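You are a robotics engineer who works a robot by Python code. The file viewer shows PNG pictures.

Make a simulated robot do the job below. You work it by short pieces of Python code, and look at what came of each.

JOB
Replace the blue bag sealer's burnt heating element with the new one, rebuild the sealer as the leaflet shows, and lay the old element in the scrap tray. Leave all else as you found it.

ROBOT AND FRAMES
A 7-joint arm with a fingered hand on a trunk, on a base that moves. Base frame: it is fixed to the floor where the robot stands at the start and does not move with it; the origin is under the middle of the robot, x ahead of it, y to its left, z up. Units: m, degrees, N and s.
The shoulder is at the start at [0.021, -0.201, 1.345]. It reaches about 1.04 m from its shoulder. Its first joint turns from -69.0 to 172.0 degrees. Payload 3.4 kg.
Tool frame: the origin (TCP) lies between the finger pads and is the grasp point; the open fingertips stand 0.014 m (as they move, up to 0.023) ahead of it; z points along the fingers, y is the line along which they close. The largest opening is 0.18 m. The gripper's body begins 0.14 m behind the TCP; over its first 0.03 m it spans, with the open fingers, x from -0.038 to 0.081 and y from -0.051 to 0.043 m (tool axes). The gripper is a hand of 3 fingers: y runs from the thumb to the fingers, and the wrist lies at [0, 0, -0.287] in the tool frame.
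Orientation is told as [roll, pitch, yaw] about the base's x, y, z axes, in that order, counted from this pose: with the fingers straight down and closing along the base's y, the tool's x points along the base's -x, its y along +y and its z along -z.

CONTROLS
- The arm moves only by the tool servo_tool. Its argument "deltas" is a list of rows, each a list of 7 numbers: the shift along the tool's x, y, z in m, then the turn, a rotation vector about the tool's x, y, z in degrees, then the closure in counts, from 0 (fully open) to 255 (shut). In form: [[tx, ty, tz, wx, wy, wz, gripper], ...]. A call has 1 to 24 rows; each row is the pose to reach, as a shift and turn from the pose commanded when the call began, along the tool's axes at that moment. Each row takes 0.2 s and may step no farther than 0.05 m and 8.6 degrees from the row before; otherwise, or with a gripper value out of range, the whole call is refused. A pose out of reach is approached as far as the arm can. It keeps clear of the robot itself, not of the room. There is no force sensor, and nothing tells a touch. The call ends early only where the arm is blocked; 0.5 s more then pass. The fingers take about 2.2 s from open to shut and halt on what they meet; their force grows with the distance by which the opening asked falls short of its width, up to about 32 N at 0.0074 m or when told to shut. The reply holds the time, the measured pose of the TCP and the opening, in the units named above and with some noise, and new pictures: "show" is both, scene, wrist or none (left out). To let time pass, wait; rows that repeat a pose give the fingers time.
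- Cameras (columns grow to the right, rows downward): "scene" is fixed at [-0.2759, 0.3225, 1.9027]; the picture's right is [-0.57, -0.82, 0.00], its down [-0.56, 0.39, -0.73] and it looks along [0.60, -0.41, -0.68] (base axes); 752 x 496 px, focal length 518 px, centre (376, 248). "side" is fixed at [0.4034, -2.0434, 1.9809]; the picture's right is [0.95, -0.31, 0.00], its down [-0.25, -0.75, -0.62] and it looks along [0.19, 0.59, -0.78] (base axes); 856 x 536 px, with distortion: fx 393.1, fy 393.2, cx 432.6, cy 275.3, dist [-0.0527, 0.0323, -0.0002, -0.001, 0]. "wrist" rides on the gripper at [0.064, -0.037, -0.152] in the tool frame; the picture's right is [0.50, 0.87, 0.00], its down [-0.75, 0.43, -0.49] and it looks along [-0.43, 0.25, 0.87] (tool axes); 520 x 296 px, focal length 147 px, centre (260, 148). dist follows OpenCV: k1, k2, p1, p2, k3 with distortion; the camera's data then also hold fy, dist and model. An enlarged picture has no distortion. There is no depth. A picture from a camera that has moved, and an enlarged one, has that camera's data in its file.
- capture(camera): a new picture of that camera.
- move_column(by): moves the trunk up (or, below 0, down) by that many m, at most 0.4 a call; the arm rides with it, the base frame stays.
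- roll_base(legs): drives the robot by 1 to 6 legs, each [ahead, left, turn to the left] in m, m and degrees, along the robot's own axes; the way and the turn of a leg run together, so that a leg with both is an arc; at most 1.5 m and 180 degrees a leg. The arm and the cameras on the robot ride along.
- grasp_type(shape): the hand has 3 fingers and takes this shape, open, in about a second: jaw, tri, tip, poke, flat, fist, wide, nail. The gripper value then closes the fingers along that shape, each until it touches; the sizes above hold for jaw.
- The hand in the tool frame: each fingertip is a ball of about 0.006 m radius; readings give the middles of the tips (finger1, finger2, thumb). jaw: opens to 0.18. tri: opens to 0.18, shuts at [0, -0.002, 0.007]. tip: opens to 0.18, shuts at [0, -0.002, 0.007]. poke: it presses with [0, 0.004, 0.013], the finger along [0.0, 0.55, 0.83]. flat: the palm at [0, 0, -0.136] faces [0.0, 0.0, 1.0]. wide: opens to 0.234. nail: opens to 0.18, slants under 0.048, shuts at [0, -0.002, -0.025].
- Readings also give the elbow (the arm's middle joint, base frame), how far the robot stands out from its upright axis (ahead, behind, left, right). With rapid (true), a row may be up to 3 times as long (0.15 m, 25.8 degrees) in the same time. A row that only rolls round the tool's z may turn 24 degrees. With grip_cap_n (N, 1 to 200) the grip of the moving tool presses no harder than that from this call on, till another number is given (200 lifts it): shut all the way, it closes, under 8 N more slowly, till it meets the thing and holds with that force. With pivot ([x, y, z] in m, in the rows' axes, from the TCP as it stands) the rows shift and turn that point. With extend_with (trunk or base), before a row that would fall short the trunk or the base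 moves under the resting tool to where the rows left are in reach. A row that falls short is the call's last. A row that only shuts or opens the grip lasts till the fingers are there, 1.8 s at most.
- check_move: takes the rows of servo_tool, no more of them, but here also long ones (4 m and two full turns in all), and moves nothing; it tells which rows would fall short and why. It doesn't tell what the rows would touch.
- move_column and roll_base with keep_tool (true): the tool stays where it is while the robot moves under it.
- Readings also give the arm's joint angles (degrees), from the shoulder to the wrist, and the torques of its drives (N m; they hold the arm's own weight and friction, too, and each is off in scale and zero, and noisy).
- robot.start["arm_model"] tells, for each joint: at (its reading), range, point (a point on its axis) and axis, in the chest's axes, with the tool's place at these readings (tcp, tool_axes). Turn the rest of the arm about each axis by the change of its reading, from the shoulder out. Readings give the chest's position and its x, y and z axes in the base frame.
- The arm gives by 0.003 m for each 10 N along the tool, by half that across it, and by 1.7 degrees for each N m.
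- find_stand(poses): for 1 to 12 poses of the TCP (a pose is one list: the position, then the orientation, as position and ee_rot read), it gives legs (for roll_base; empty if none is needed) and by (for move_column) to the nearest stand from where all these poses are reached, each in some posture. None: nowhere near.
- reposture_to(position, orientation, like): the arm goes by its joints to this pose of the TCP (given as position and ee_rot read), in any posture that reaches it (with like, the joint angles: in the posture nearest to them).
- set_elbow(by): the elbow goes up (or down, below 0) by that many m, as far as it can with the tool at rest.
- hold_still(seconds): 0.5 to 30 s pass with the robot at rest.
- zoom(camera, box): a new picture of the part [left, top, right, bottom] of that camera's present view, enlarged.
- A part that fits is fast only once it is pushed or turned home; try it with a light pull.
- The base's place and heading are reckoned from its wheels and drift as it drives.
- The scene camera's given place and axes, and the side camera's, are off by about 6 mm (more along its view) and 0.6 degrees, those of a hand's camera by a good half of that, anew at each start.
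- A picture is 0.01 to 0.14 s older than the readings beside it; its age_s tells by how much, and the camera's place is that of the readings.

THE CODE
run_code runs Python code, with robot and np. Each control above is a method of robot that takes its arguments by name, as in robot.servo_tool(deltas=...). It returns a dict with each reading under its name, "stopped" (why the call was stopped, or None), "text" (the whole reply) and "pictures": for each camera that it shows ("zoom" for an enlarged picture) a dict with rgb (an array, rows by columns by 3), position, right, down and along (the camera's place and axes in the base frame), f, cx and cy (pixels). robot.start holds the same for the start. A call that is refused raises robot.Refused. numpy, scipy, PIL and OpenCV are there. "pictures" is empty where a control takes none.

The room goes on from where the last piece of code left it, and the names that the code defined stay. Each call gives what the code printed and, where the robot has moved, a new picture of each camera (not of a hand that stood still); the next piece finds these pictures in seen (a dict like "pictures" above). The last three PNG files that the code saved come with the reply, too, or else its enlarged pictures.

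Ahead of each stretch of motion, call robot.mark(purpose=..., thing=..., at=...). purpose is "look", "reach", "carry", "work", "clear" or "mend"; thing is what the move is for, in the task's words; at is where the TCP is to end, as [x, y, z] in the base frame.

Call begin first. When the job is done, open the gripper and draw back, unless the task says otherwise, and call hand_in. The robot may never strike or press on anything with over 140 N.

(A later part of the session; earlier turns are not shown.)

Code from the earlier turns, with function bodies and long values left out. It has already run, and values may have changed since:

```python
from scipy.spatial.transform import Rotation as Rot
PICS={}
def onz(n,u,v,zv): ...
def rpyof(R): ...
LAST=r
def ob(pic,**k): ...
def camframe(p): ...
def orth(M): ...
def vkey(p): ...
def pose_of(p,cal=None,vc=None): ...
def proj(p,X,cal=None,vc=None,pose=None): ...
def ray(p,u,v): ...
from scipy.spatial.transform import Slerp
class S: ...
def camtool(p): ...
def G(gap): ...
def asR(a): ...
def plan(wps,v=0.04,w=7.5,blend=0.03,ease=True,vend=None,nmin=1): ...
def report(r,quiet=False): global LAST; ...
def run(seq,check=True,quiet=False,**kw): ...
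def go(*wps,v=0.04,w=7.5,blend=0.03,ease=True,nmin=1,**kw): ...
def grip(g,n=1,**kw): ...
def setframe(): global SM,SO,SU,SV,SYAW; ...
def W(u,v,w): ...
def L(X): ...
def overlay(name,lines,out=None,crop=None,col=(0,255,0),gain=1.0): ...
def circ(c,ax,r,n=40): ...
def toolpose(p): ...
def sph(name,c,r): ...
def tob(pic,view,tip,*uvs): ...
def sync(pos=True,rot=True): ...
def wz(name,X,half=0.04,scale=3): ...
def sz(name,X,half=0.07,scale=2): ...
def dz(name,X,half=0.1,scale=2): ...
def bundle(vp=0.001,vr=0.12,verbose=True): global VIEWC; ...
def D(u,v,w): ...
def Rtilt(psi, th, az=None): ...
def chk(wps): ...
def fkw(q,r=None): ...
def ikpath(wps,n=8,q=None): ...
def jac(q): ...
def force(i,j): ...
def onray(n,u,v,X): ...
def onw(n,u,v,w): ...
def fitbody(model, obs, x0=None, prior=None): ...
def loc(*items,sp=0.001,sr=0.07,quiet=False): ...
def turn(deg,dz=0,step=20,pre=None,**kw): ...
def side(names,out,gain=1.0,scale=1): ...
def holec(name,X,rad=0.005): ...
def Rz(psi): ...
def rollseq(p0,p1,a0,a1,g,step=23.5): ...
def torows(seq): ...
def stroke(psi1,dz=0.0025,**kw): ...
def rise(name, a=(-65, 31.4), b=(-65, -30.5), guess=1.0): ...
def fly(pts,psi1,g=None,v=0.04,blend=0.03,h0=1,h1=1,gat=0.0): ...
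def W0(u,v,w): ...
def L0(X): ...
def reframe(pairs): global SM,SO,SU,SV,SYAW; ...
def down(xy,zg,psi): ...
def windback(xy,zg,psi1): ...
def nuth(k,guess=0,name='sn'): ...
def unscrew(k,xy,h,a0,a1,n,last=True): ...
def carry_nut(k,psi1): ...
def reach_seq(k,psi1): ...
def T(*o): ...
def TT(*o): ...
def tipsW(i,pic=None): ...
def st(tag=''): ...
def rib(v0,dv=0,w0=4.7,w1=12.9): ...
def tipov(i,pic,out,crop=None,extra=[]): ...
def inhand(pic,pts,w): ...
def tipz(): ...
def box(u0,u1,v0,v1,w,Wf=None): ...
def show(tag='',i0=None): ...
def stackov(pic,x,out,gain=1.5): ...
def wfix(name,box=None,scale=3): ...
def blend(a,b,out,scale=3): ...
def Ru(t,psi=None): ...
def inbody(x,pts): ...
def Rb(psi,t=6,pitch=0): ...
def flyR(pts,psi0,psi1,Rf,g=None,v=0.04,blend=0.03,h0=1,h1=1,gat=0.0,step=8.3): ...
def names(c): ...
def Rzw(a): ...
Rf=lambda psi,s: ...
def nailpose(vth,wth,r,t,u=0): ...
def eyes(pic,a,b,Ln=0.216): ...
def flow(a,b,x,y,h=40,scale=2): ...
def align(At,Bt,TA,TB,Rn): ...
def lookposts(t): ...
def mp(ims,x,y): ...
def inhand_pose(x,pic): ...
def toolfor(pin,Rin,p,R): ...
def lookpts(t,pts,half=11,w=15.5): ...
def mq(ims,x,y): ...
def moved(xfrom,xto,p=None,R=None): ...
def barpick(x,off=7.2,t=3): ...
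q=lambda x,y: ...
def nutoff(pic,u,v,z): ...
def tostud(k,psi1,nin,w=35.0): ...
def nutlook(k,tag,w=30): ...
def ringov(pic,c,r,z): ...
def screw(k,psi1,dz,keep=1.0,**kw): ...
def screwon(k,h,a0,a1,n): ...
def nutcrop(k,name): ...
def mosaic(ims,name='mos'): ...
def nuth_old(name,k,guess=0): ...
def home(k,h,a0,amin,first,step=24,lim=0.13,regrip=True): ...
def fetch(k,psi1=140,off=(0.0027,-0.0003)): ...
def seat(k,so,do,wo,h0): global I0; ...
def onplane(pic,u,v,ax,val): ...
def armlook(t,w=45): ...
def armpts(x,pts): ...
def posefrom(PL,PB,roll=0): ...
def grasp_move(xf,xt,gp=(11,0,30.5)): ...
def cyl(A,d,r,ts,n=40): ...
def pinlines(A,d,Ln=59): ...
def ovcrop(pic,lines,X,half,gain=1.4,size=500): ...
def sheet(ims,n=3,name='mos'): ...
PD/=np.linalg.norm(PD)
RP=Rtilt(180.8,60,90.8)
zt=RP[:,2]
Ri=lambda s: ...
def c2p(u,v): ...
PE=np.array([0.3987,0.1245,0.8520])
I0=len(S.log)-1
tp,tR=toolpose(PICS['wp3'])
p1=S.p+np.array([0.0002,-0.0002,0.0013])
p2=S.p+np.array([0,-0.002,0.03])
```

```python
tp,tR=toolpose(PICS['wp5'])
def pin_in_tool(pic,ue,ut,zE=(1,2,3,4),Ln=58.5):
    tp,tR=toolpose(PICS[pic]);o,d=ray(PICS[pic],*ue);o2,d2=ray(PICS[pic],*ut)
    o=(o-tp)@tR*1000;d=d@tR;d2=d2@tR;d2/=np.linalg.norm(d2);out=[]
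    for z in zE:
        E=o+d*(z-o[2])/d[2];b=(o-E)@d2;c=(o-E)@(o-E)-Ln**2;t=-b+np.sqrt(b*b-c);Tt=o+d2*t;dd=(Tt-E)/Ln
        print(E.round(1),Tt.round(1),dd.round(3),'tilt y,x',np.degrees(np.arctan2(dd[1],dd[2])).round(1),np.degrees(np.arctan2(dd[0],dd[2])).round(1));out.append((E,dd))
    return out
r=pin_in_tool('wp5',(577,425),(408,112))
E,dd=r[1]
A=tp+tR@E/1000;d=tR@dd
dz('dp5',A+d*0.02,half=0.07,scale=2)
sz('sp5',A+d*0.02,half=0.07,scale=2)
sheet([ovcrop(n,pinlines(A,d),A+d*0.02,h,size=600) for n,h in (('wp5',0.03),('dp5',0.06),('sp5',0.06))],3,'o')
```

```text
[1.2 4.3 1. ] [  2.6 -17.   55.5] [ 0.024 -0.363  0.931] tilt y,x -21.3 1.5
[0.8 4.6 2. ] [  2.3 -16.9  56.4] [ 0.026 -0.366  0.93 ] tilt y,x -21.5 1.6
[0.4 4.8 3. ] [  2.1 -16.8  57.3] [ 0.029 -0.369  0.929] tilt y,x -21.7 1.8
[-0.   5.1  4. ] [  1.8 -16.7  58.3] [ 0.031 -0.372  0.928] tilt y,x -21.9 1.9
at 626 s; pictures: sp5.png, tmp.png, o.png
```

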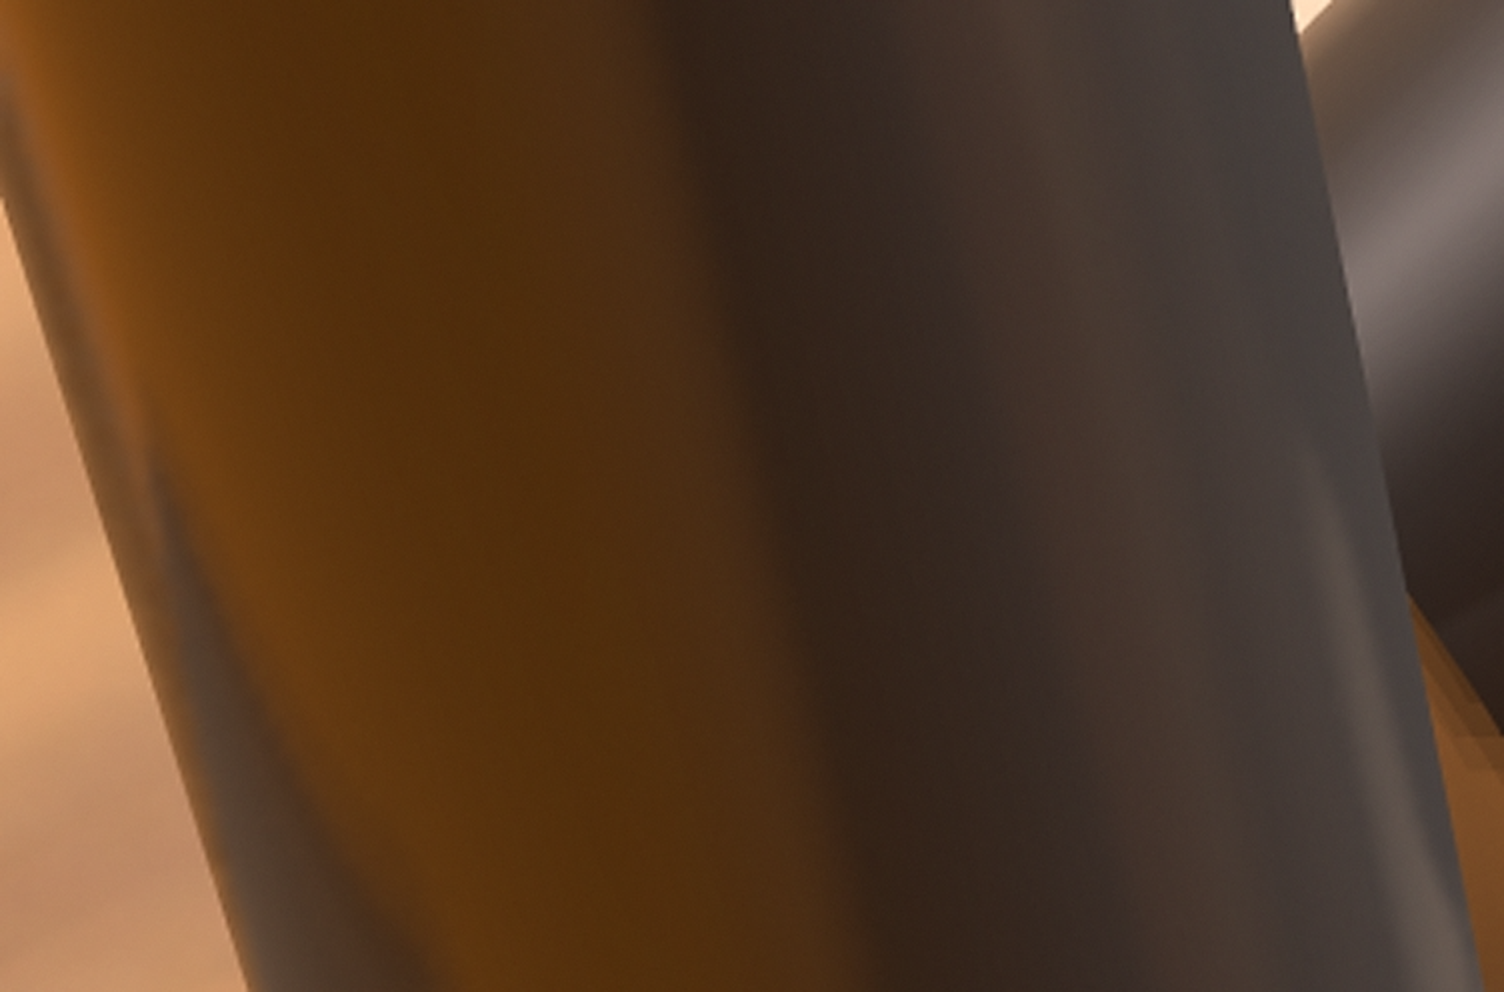

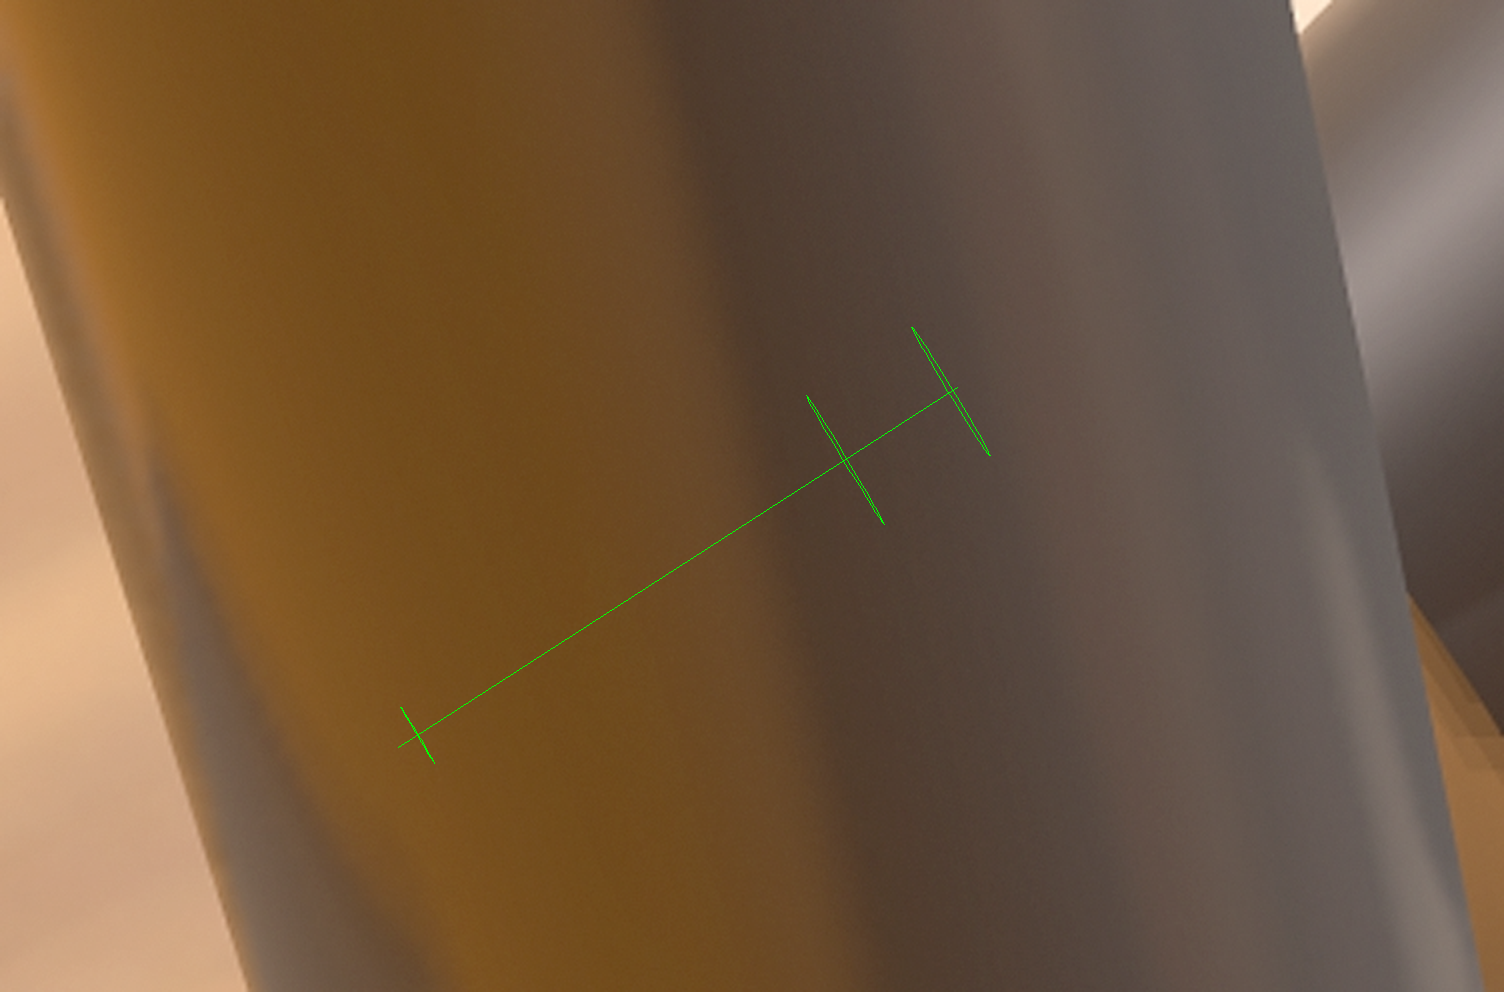

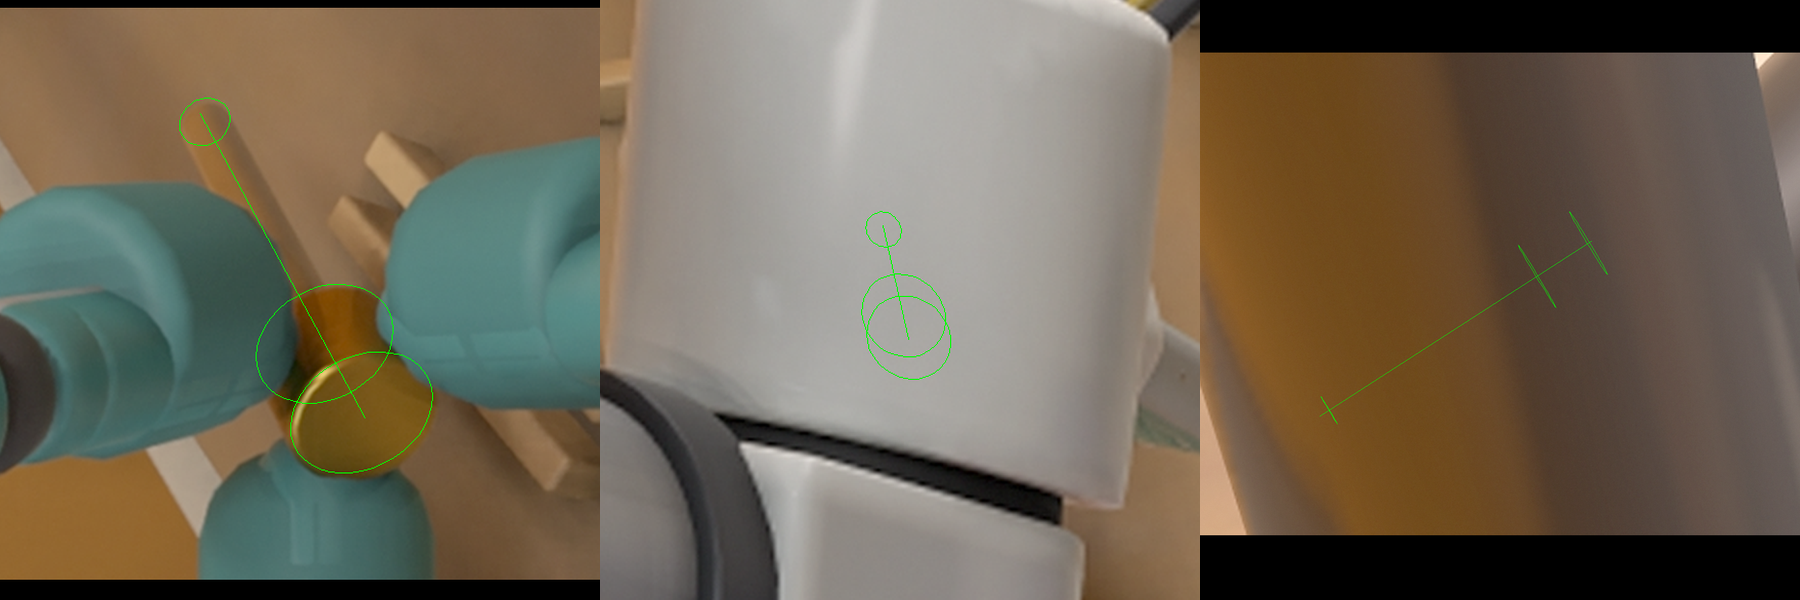

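```python
Et=np.array([0.6,4.8,2.0])/1000; Dt=np.array([0.027,-0.367,0.93]);Dt/=np.linalg.norm(Dt)
Vd=SM[:,1]; print('v dir',Vd)
RH0=Rtilt(SYAW+90,68.4)
d=RH0@Dt; ax=np.cross(d,Vd); RH=Rot.from_rotvec(ax/np.linalg.norm(ax)*np.arcsin(np.linalg.norm(ax))).as_matrix()@RH0
print(rpyof(RH0),rpyof(RH),RH@Dt)
ph=W(174.6,-21.7-8-58.5,33.4)-RH@Et
print(ph,L(ph))
Rm=Slerp([0,1],Rot.from_matrix([RP,RH]))
wps=[(np.array([0.405,0.08,0.94]),Rm(0.08).as_matrix()),(np.array([0.44,-0.33,0.955]),Rm(0.9).as_matrix()),(ph-Vd*0.025+np.array([0,0,0.003]),RH),(ph,RH)]
print(ikpath(wps))
seq=plan(wps,v=[0.025,0.04,0.03,0.012],w=6,blend=0.04);print(len(seq))
print(robot.check_move(deltas=torows(seq[:24]))['text'])
```

```text
v dir [0.9952 0.0981 0.    ]
[-68.4      0.      95.6304] [-68.4646   0.0009  97.1773] [ 0.9952  0.0981 -0.    ]
[ 0.508  -0.3907  0.9244] [174.0028 -88.3146  38.5991]
[0.405 0.08  0.94 ] [  60.   90. -100.  118.  -28.   41. -112.] 0.0 elbow [ 0.1  -0.34  1.24]
[ 0.44  -0.33   0.955] [  86.  121. -128.  110.   23.   26. -140.] 0.0 elbow [-0.1  -0.29  1.26]
[ 0.483 -0.393  0.927] [ 100.  117. -137.  102.   32.   21. -144.] 0.0 elbow [-0.07 -0.3   1.22]
[ 0.508 -0.391  0.924] [ 104.  114. -140.  101.   34.   19. -145.] 0.0 elbow [-0.05 -0.31  1.21]
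None
21
every row is in reach
fingertips at the last pose, as now bent (base frame): [[0.514, -0.4, 0.915], [0.512, -0.379, 0.916], [0.518, -0.388, 0.931]]
at 626 s; pictures: scene, wrist, side
```

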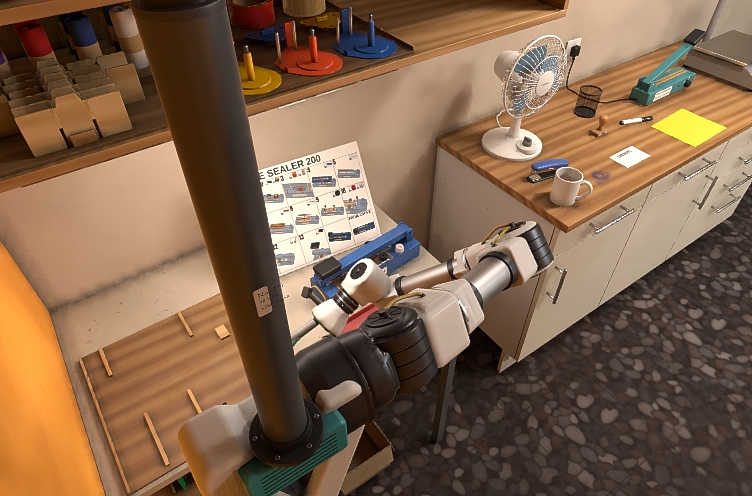

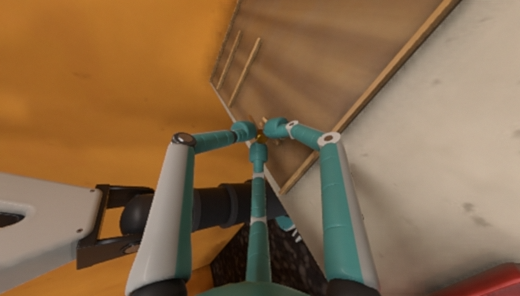

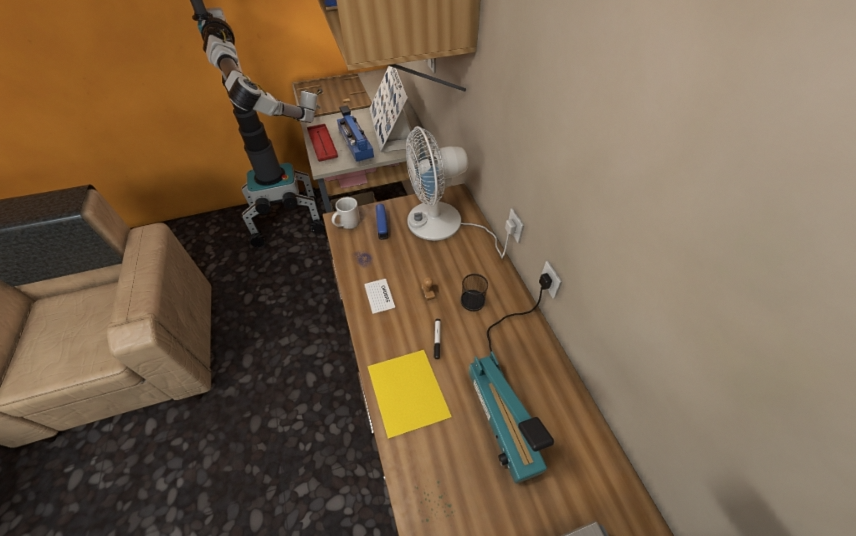

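```python
robot.mark(purpose='carry',thing='hinge pin',at=ph.round(3).tolist())
run(seq,quiet=True)
I0=len(S.log)-1
print(LAST['position'],LAST['ee_rot'],tipz(),LAST['finger_gap'],LAST['joint angles'])
def pinlook(tag,X):
    wz('w'+tag,S.p+S.R@np.array([0,-0.005,0.03]),half=0.05,scale=2)
    sz('s'+tag,X,half=0.06,scale=2); dz('d'+tag,X,half=0.06,scale=2)
pinlook('h1',W(174.6,-45,33.4))
```

```text
[0.5085, -0.3888, 0.9239] [-68.2, -0.1, 97.3] [[11.6, 6.6, 6.3], [-10.2, 5.2, 7.1], [0.1, -10.1, 5.0]] 0.0117 [101.6, 114.4, -137.9, 103.6, 36.9, 17.1, -148.1]
at 631 s; pictures: scene, wrist, side, wh1.png, sh1.png, dh1.png
```

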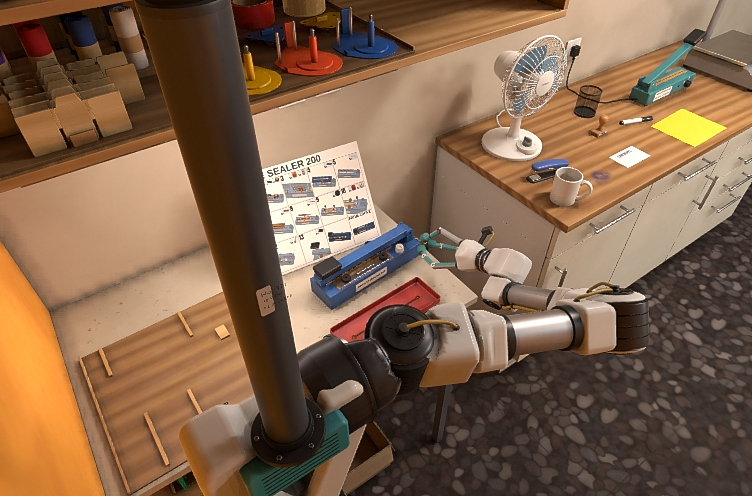

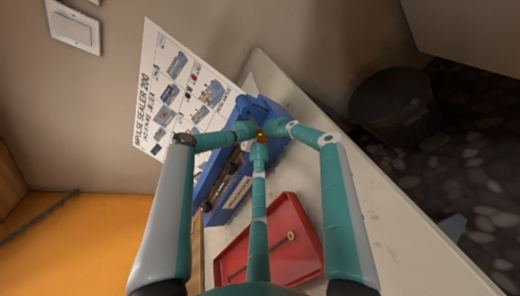

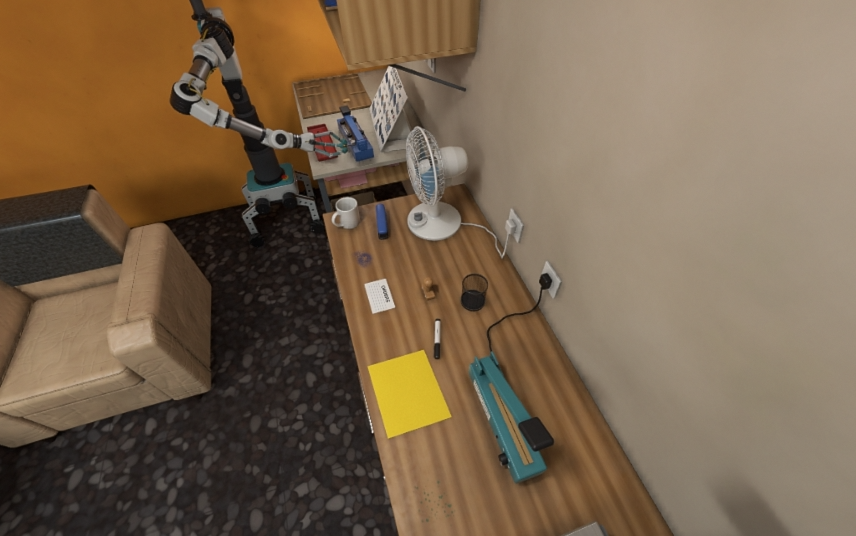

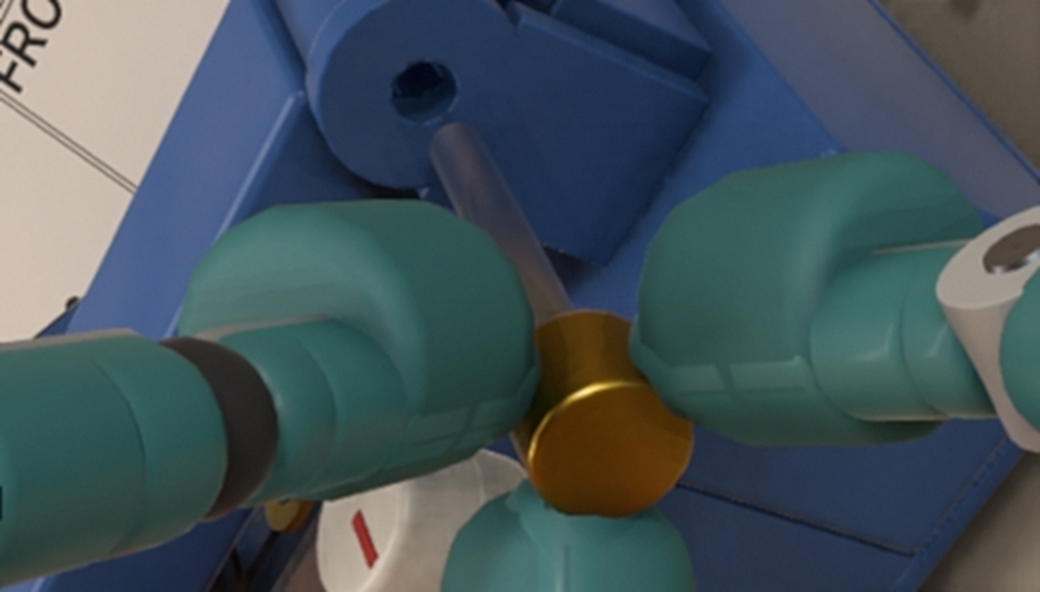

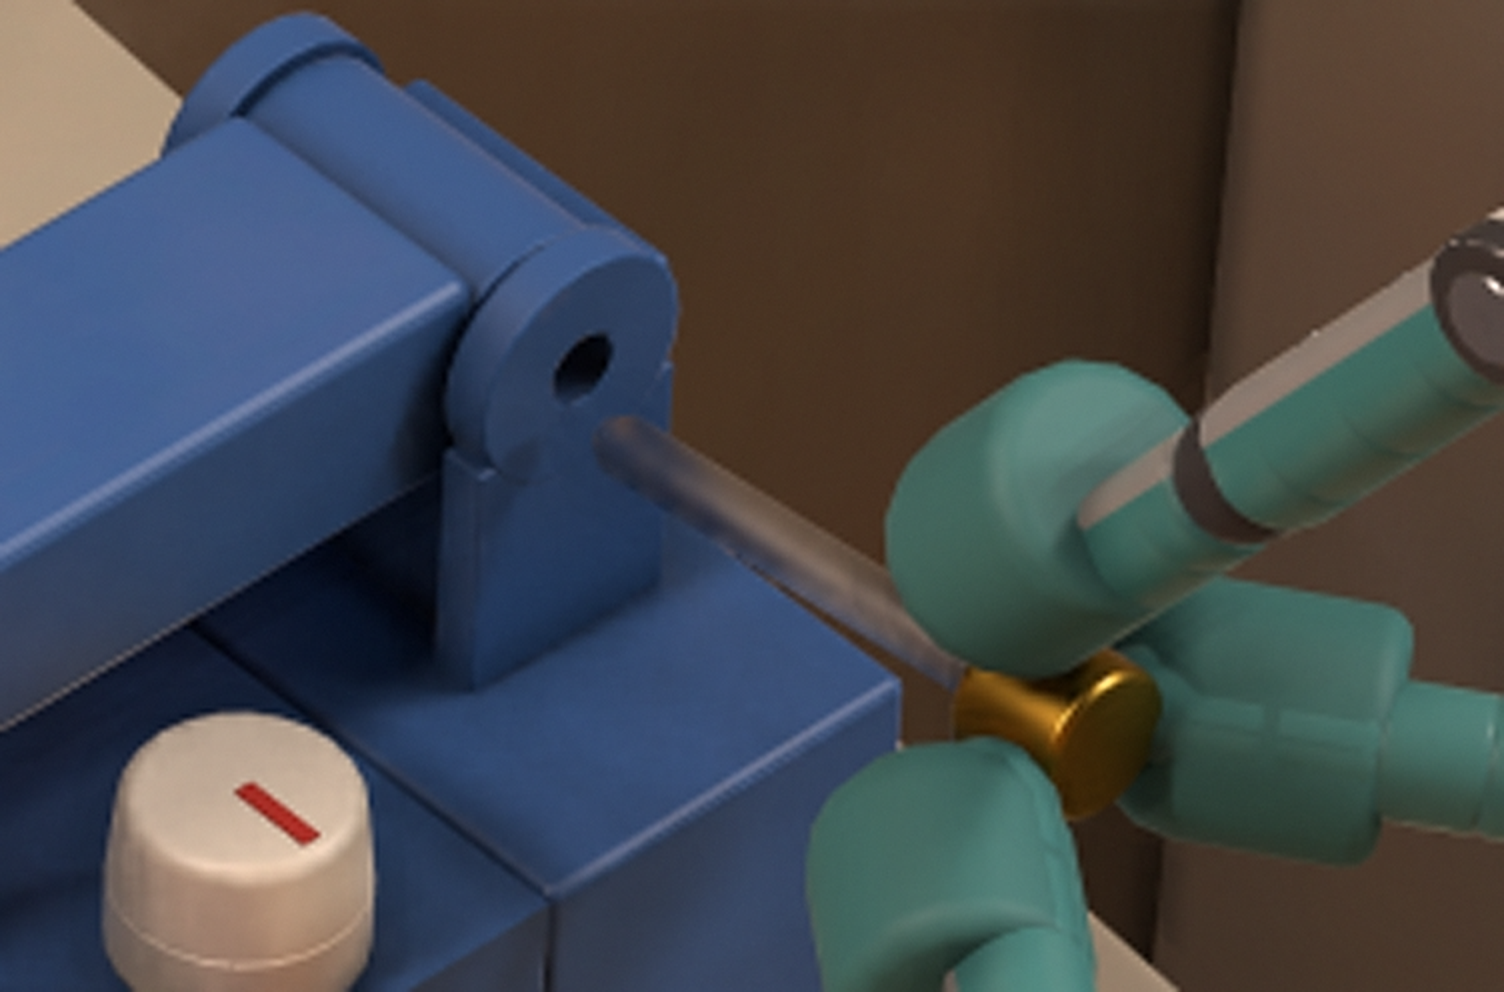

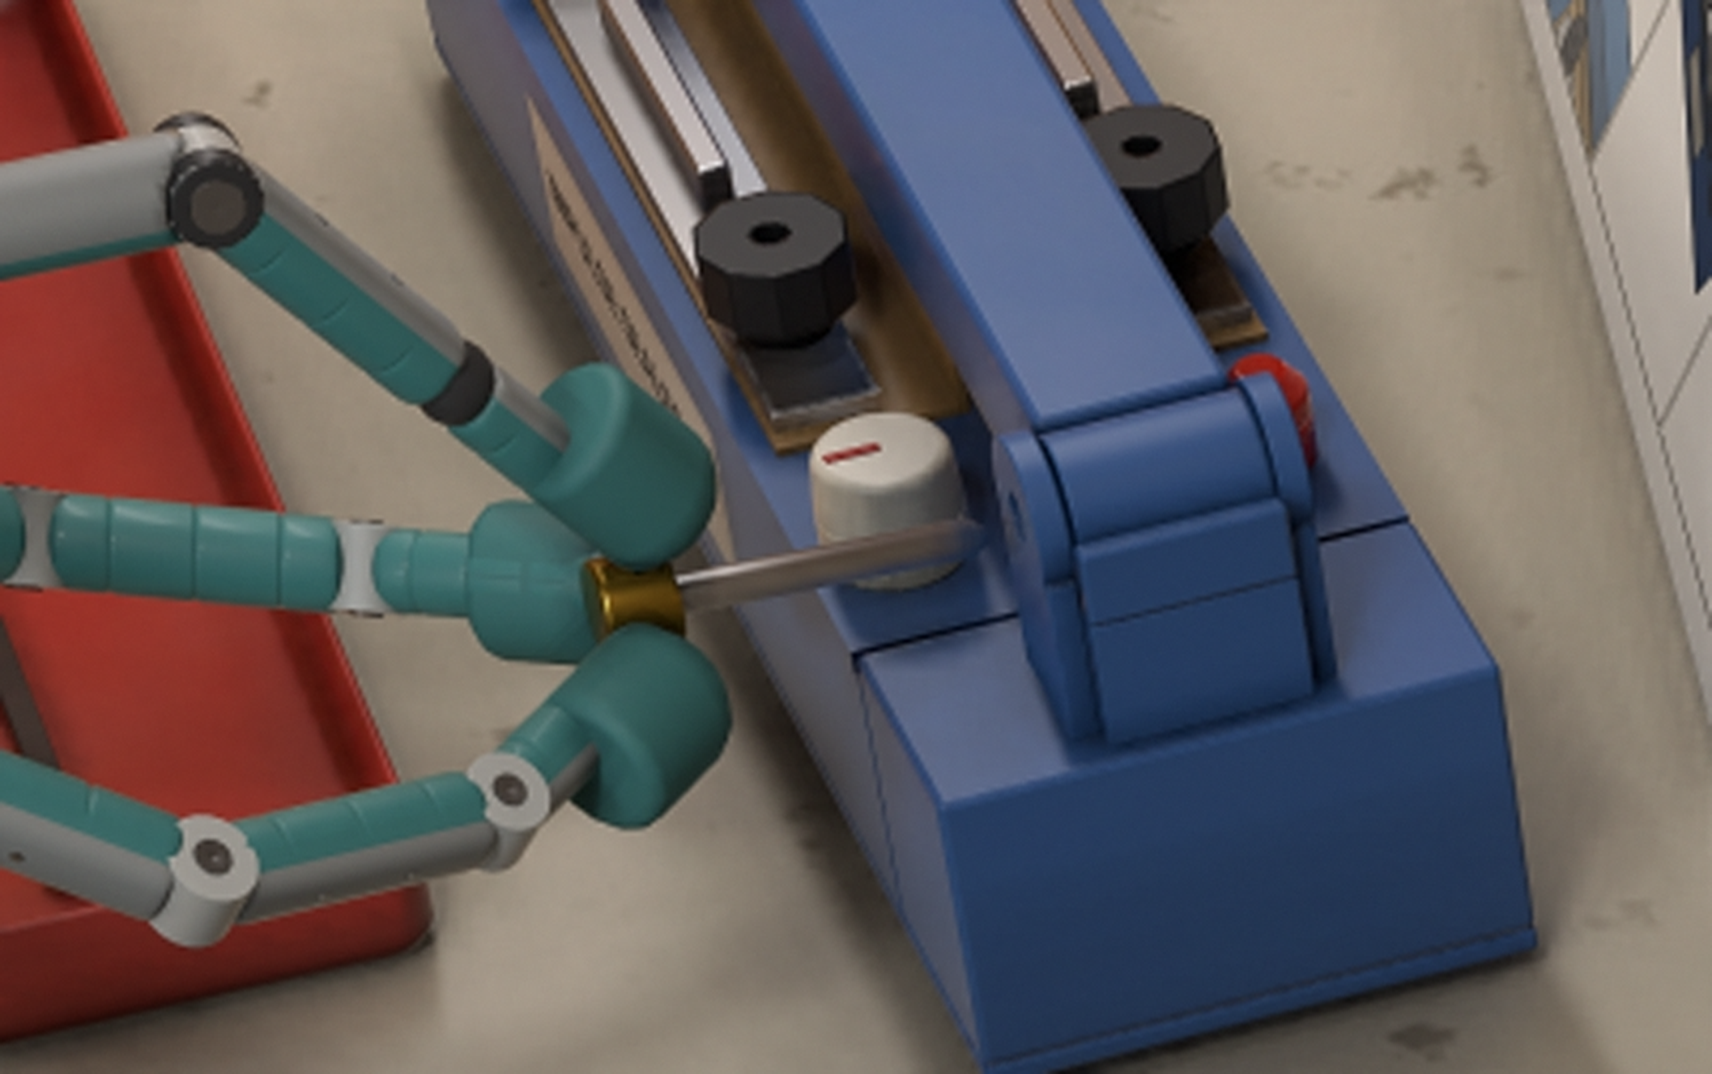

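```python
print('hole',T(('sh1',583,366),('dh1',1014,515)),T(('sh1',583,366),('wh1',424,91)),T(('dh1',1014,515),('wh1',424,91)))
print('tip',T(('sh1',612,437),('dh1',975,537)),T(('sh1',612,437),('wh1',451,138)),T(('dh1',975,537),('wh1',451,138)))
print('end',T(('sh1',1107,745),('dh1',598,600)),T(('sh1',1107,745),('wh1',610,450)),T(('dh1',598,600),('wh1',610,450)))
pin_in_tool('wh1',(610,450),(451,138))
print(L(toolpose(PICS['wh1'])[0]),L(S.p))
sz('sh1z',W(174.6,-30,33.4),half=0.025,scale=2); dz('dh1z',W(174.6,-30,33.4),half=0.025,scale=2)
wz('wh1z',W(174.6,-28,33.4),half=0.025,scale=2)
```

```text
hole (array([174.8, -21.9,  33.7]), 0.1) (array([175.8, -20.7,  33.1]), 0.5) (array([176.7, -22.4,  34.6]), 0.1)
tip (array([172.9, -28. ,  30.4]), 0.2) (array([174. , -26.6,  30.2]), 0.9) (array([175.4, -28.6,  32. ]), 0.2)
end (array([174.5, -88.1,  35.5]), 0.6) (array([176. , -87.1,  34.3]), 0.8) (array([176.8, -88.1,  36.6]), 0.6)
[1.7 3.6 1. ] [  2.4 -15.2  56.4] [ 0.011 -0.322  0.947] tilt y,x -18.8 0.7
[1.3 3.9 2. ] [  2.1 -15.1  57.3] [ 0.014 -0.325  0.946] tilt y,x -19.0 0.8
[0.9 4.1 3. ] [  1.8 -15.   58.3] [ 0.016 -0.328  0.945] tilt y,x -19.1 1.0
[0.5 4.4 4. ] [  1.5 -15.   59.2] [ 0.018 -0.33   0.944] tilt y,x -19.3 1.1
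[174.8873 -87.0885  39.1741] [174.0028 -88.3146  38.5991]
at 631 s; pictures: sh1z.png, dh1z.png, wh1z.png
```

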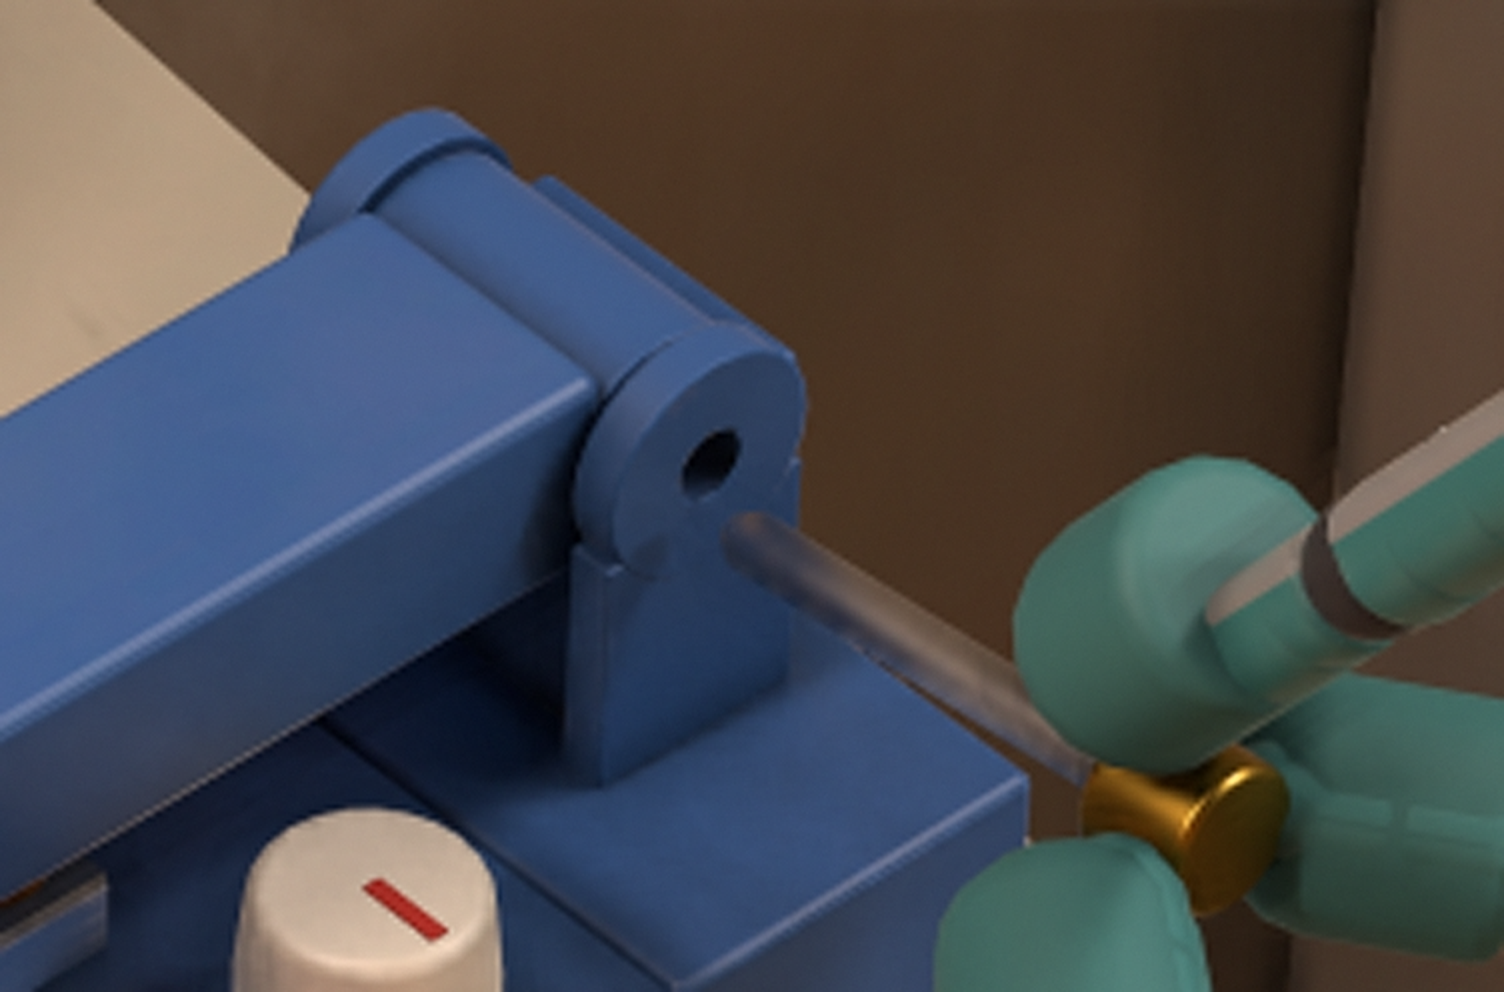

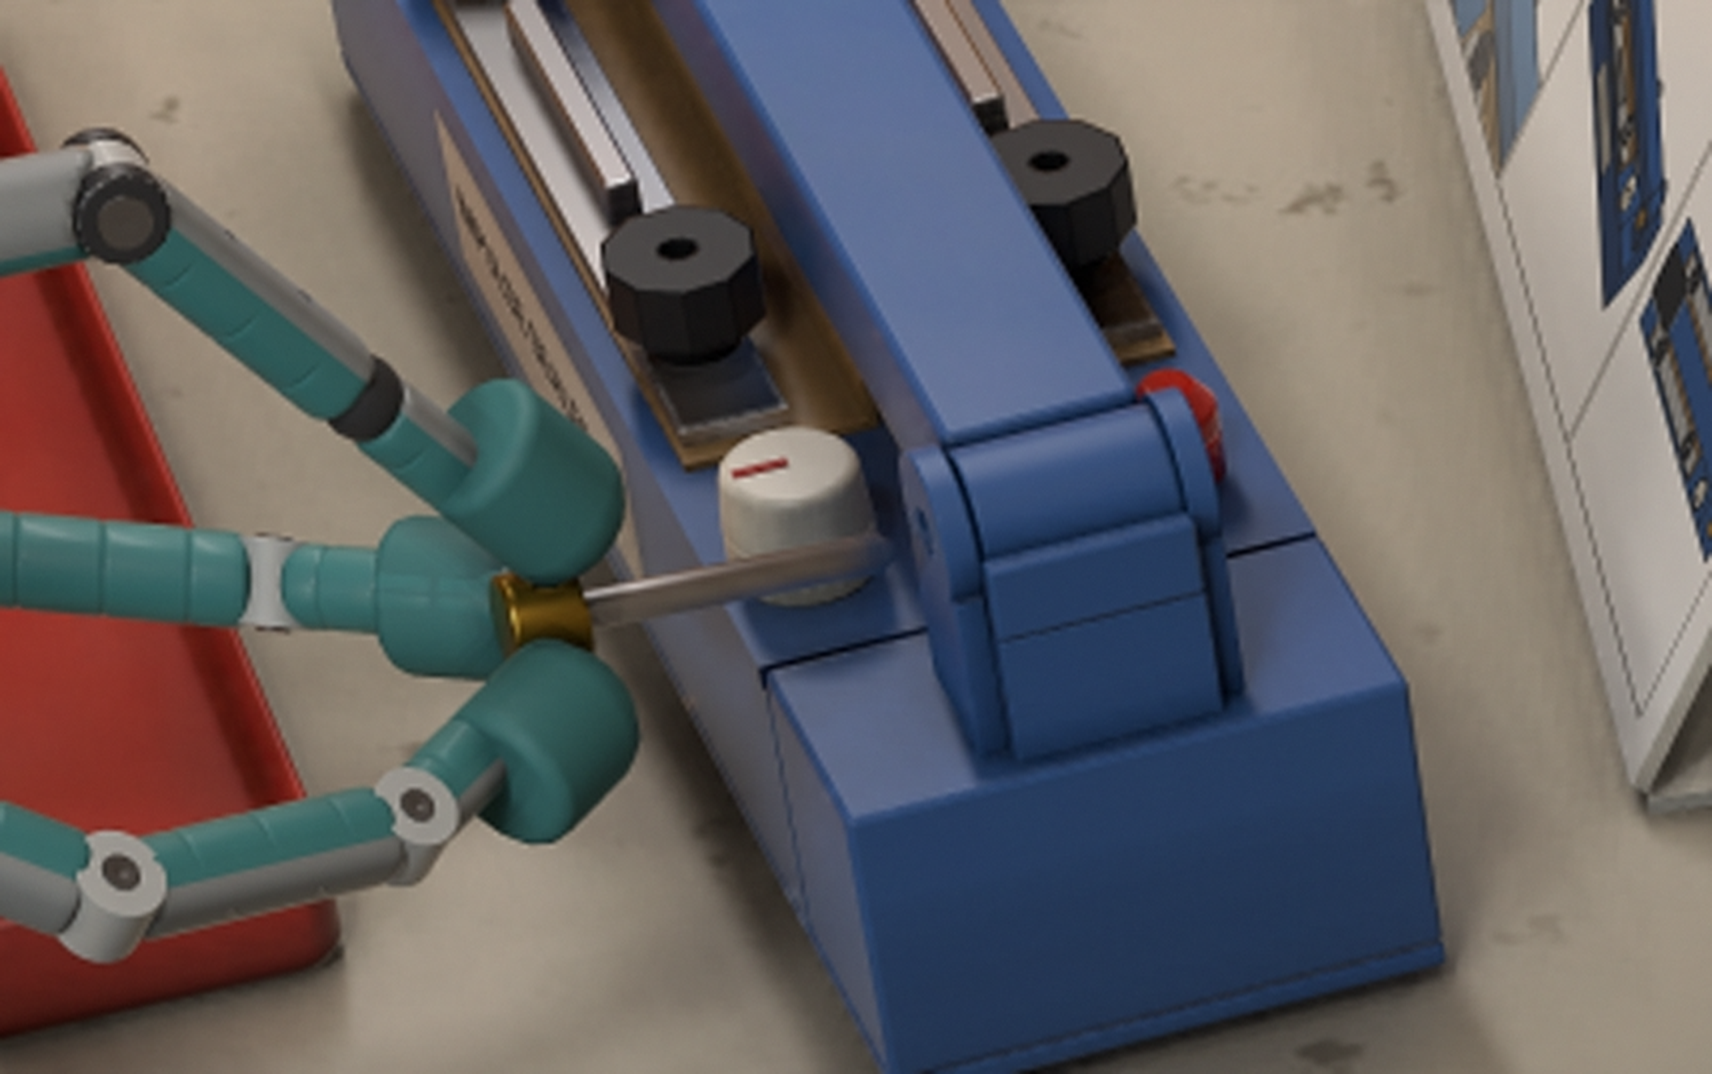

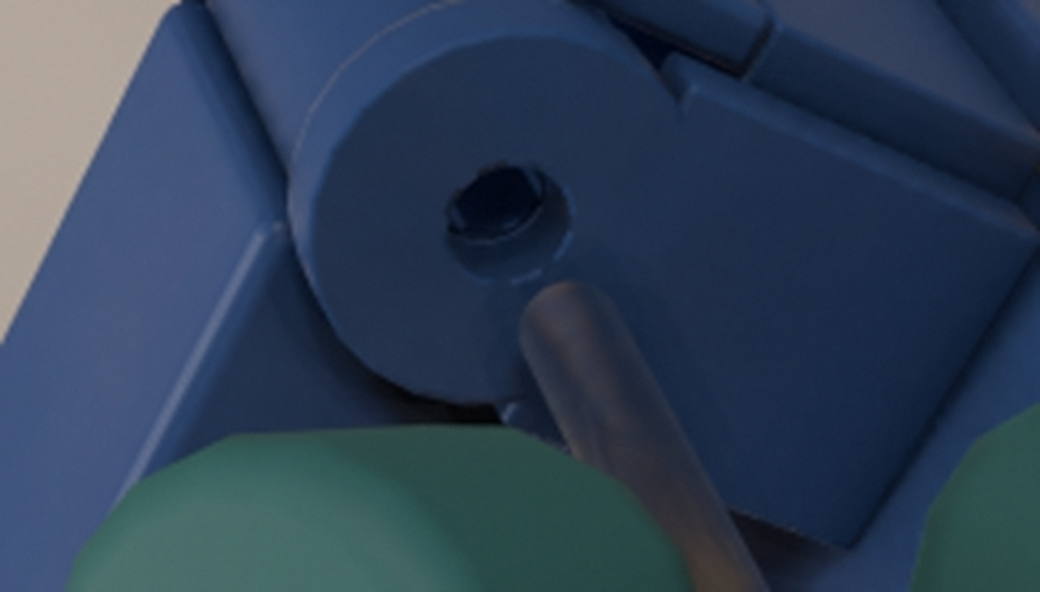

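```python
def realign(Em,Tm,Tt,dt=(0,1,0)):
    E=W(*Em);Tp=W(*Tm);d=(Tp-E)/np.linalg.norm(Tp-E);d2=SM@np.array(dt,float);d2/=np.linalg.norm(d2)
    ax=np.cross(d,d2);Q=Rot.from_rotvec(ax/np.linalg.norm(ax)*np.arcsin(np.linalg.norm(ax))).as_matrix()
    return W(*Tt)+Q@(S.p-Tp), Q@S.R
p3,R3=realign((174.7,-88.1,35.4),(173.1,-28.0,30.7),(174.55,-24.7,33.9),(0,1,0.005))
print(L(p3),rpyof(R3))
robot.mark(purpose='carry',thing='hinge pin',at=p3.round(3).tolist())
go((p3,R3),v=0.004,w=2.0,quiet=True)
show();print(LAST['ee_rot'])
pinlook('h2',W(174.6,-45,33.4))
```

```text
[173.8442 -85.4645  36.7696] [-73.2211   0.0584  95.6519]
 t 632.4 cmd [173.8 -85.5  36.8] read [173.4 -84.2  37.2] cam [174.8 -85.2  37.4] [[11.6, 6.6, 6.3], [-10.2, 5.2, 7.1], [0.1, -10.1, 5.0]] [ 0.1  7.1 -2.6] 0.0117
[-73.2, 0.1, 95.8]
at 632 s; pictures: scene, wrist, side, wh2.png, sh2.png, dh2.png
```

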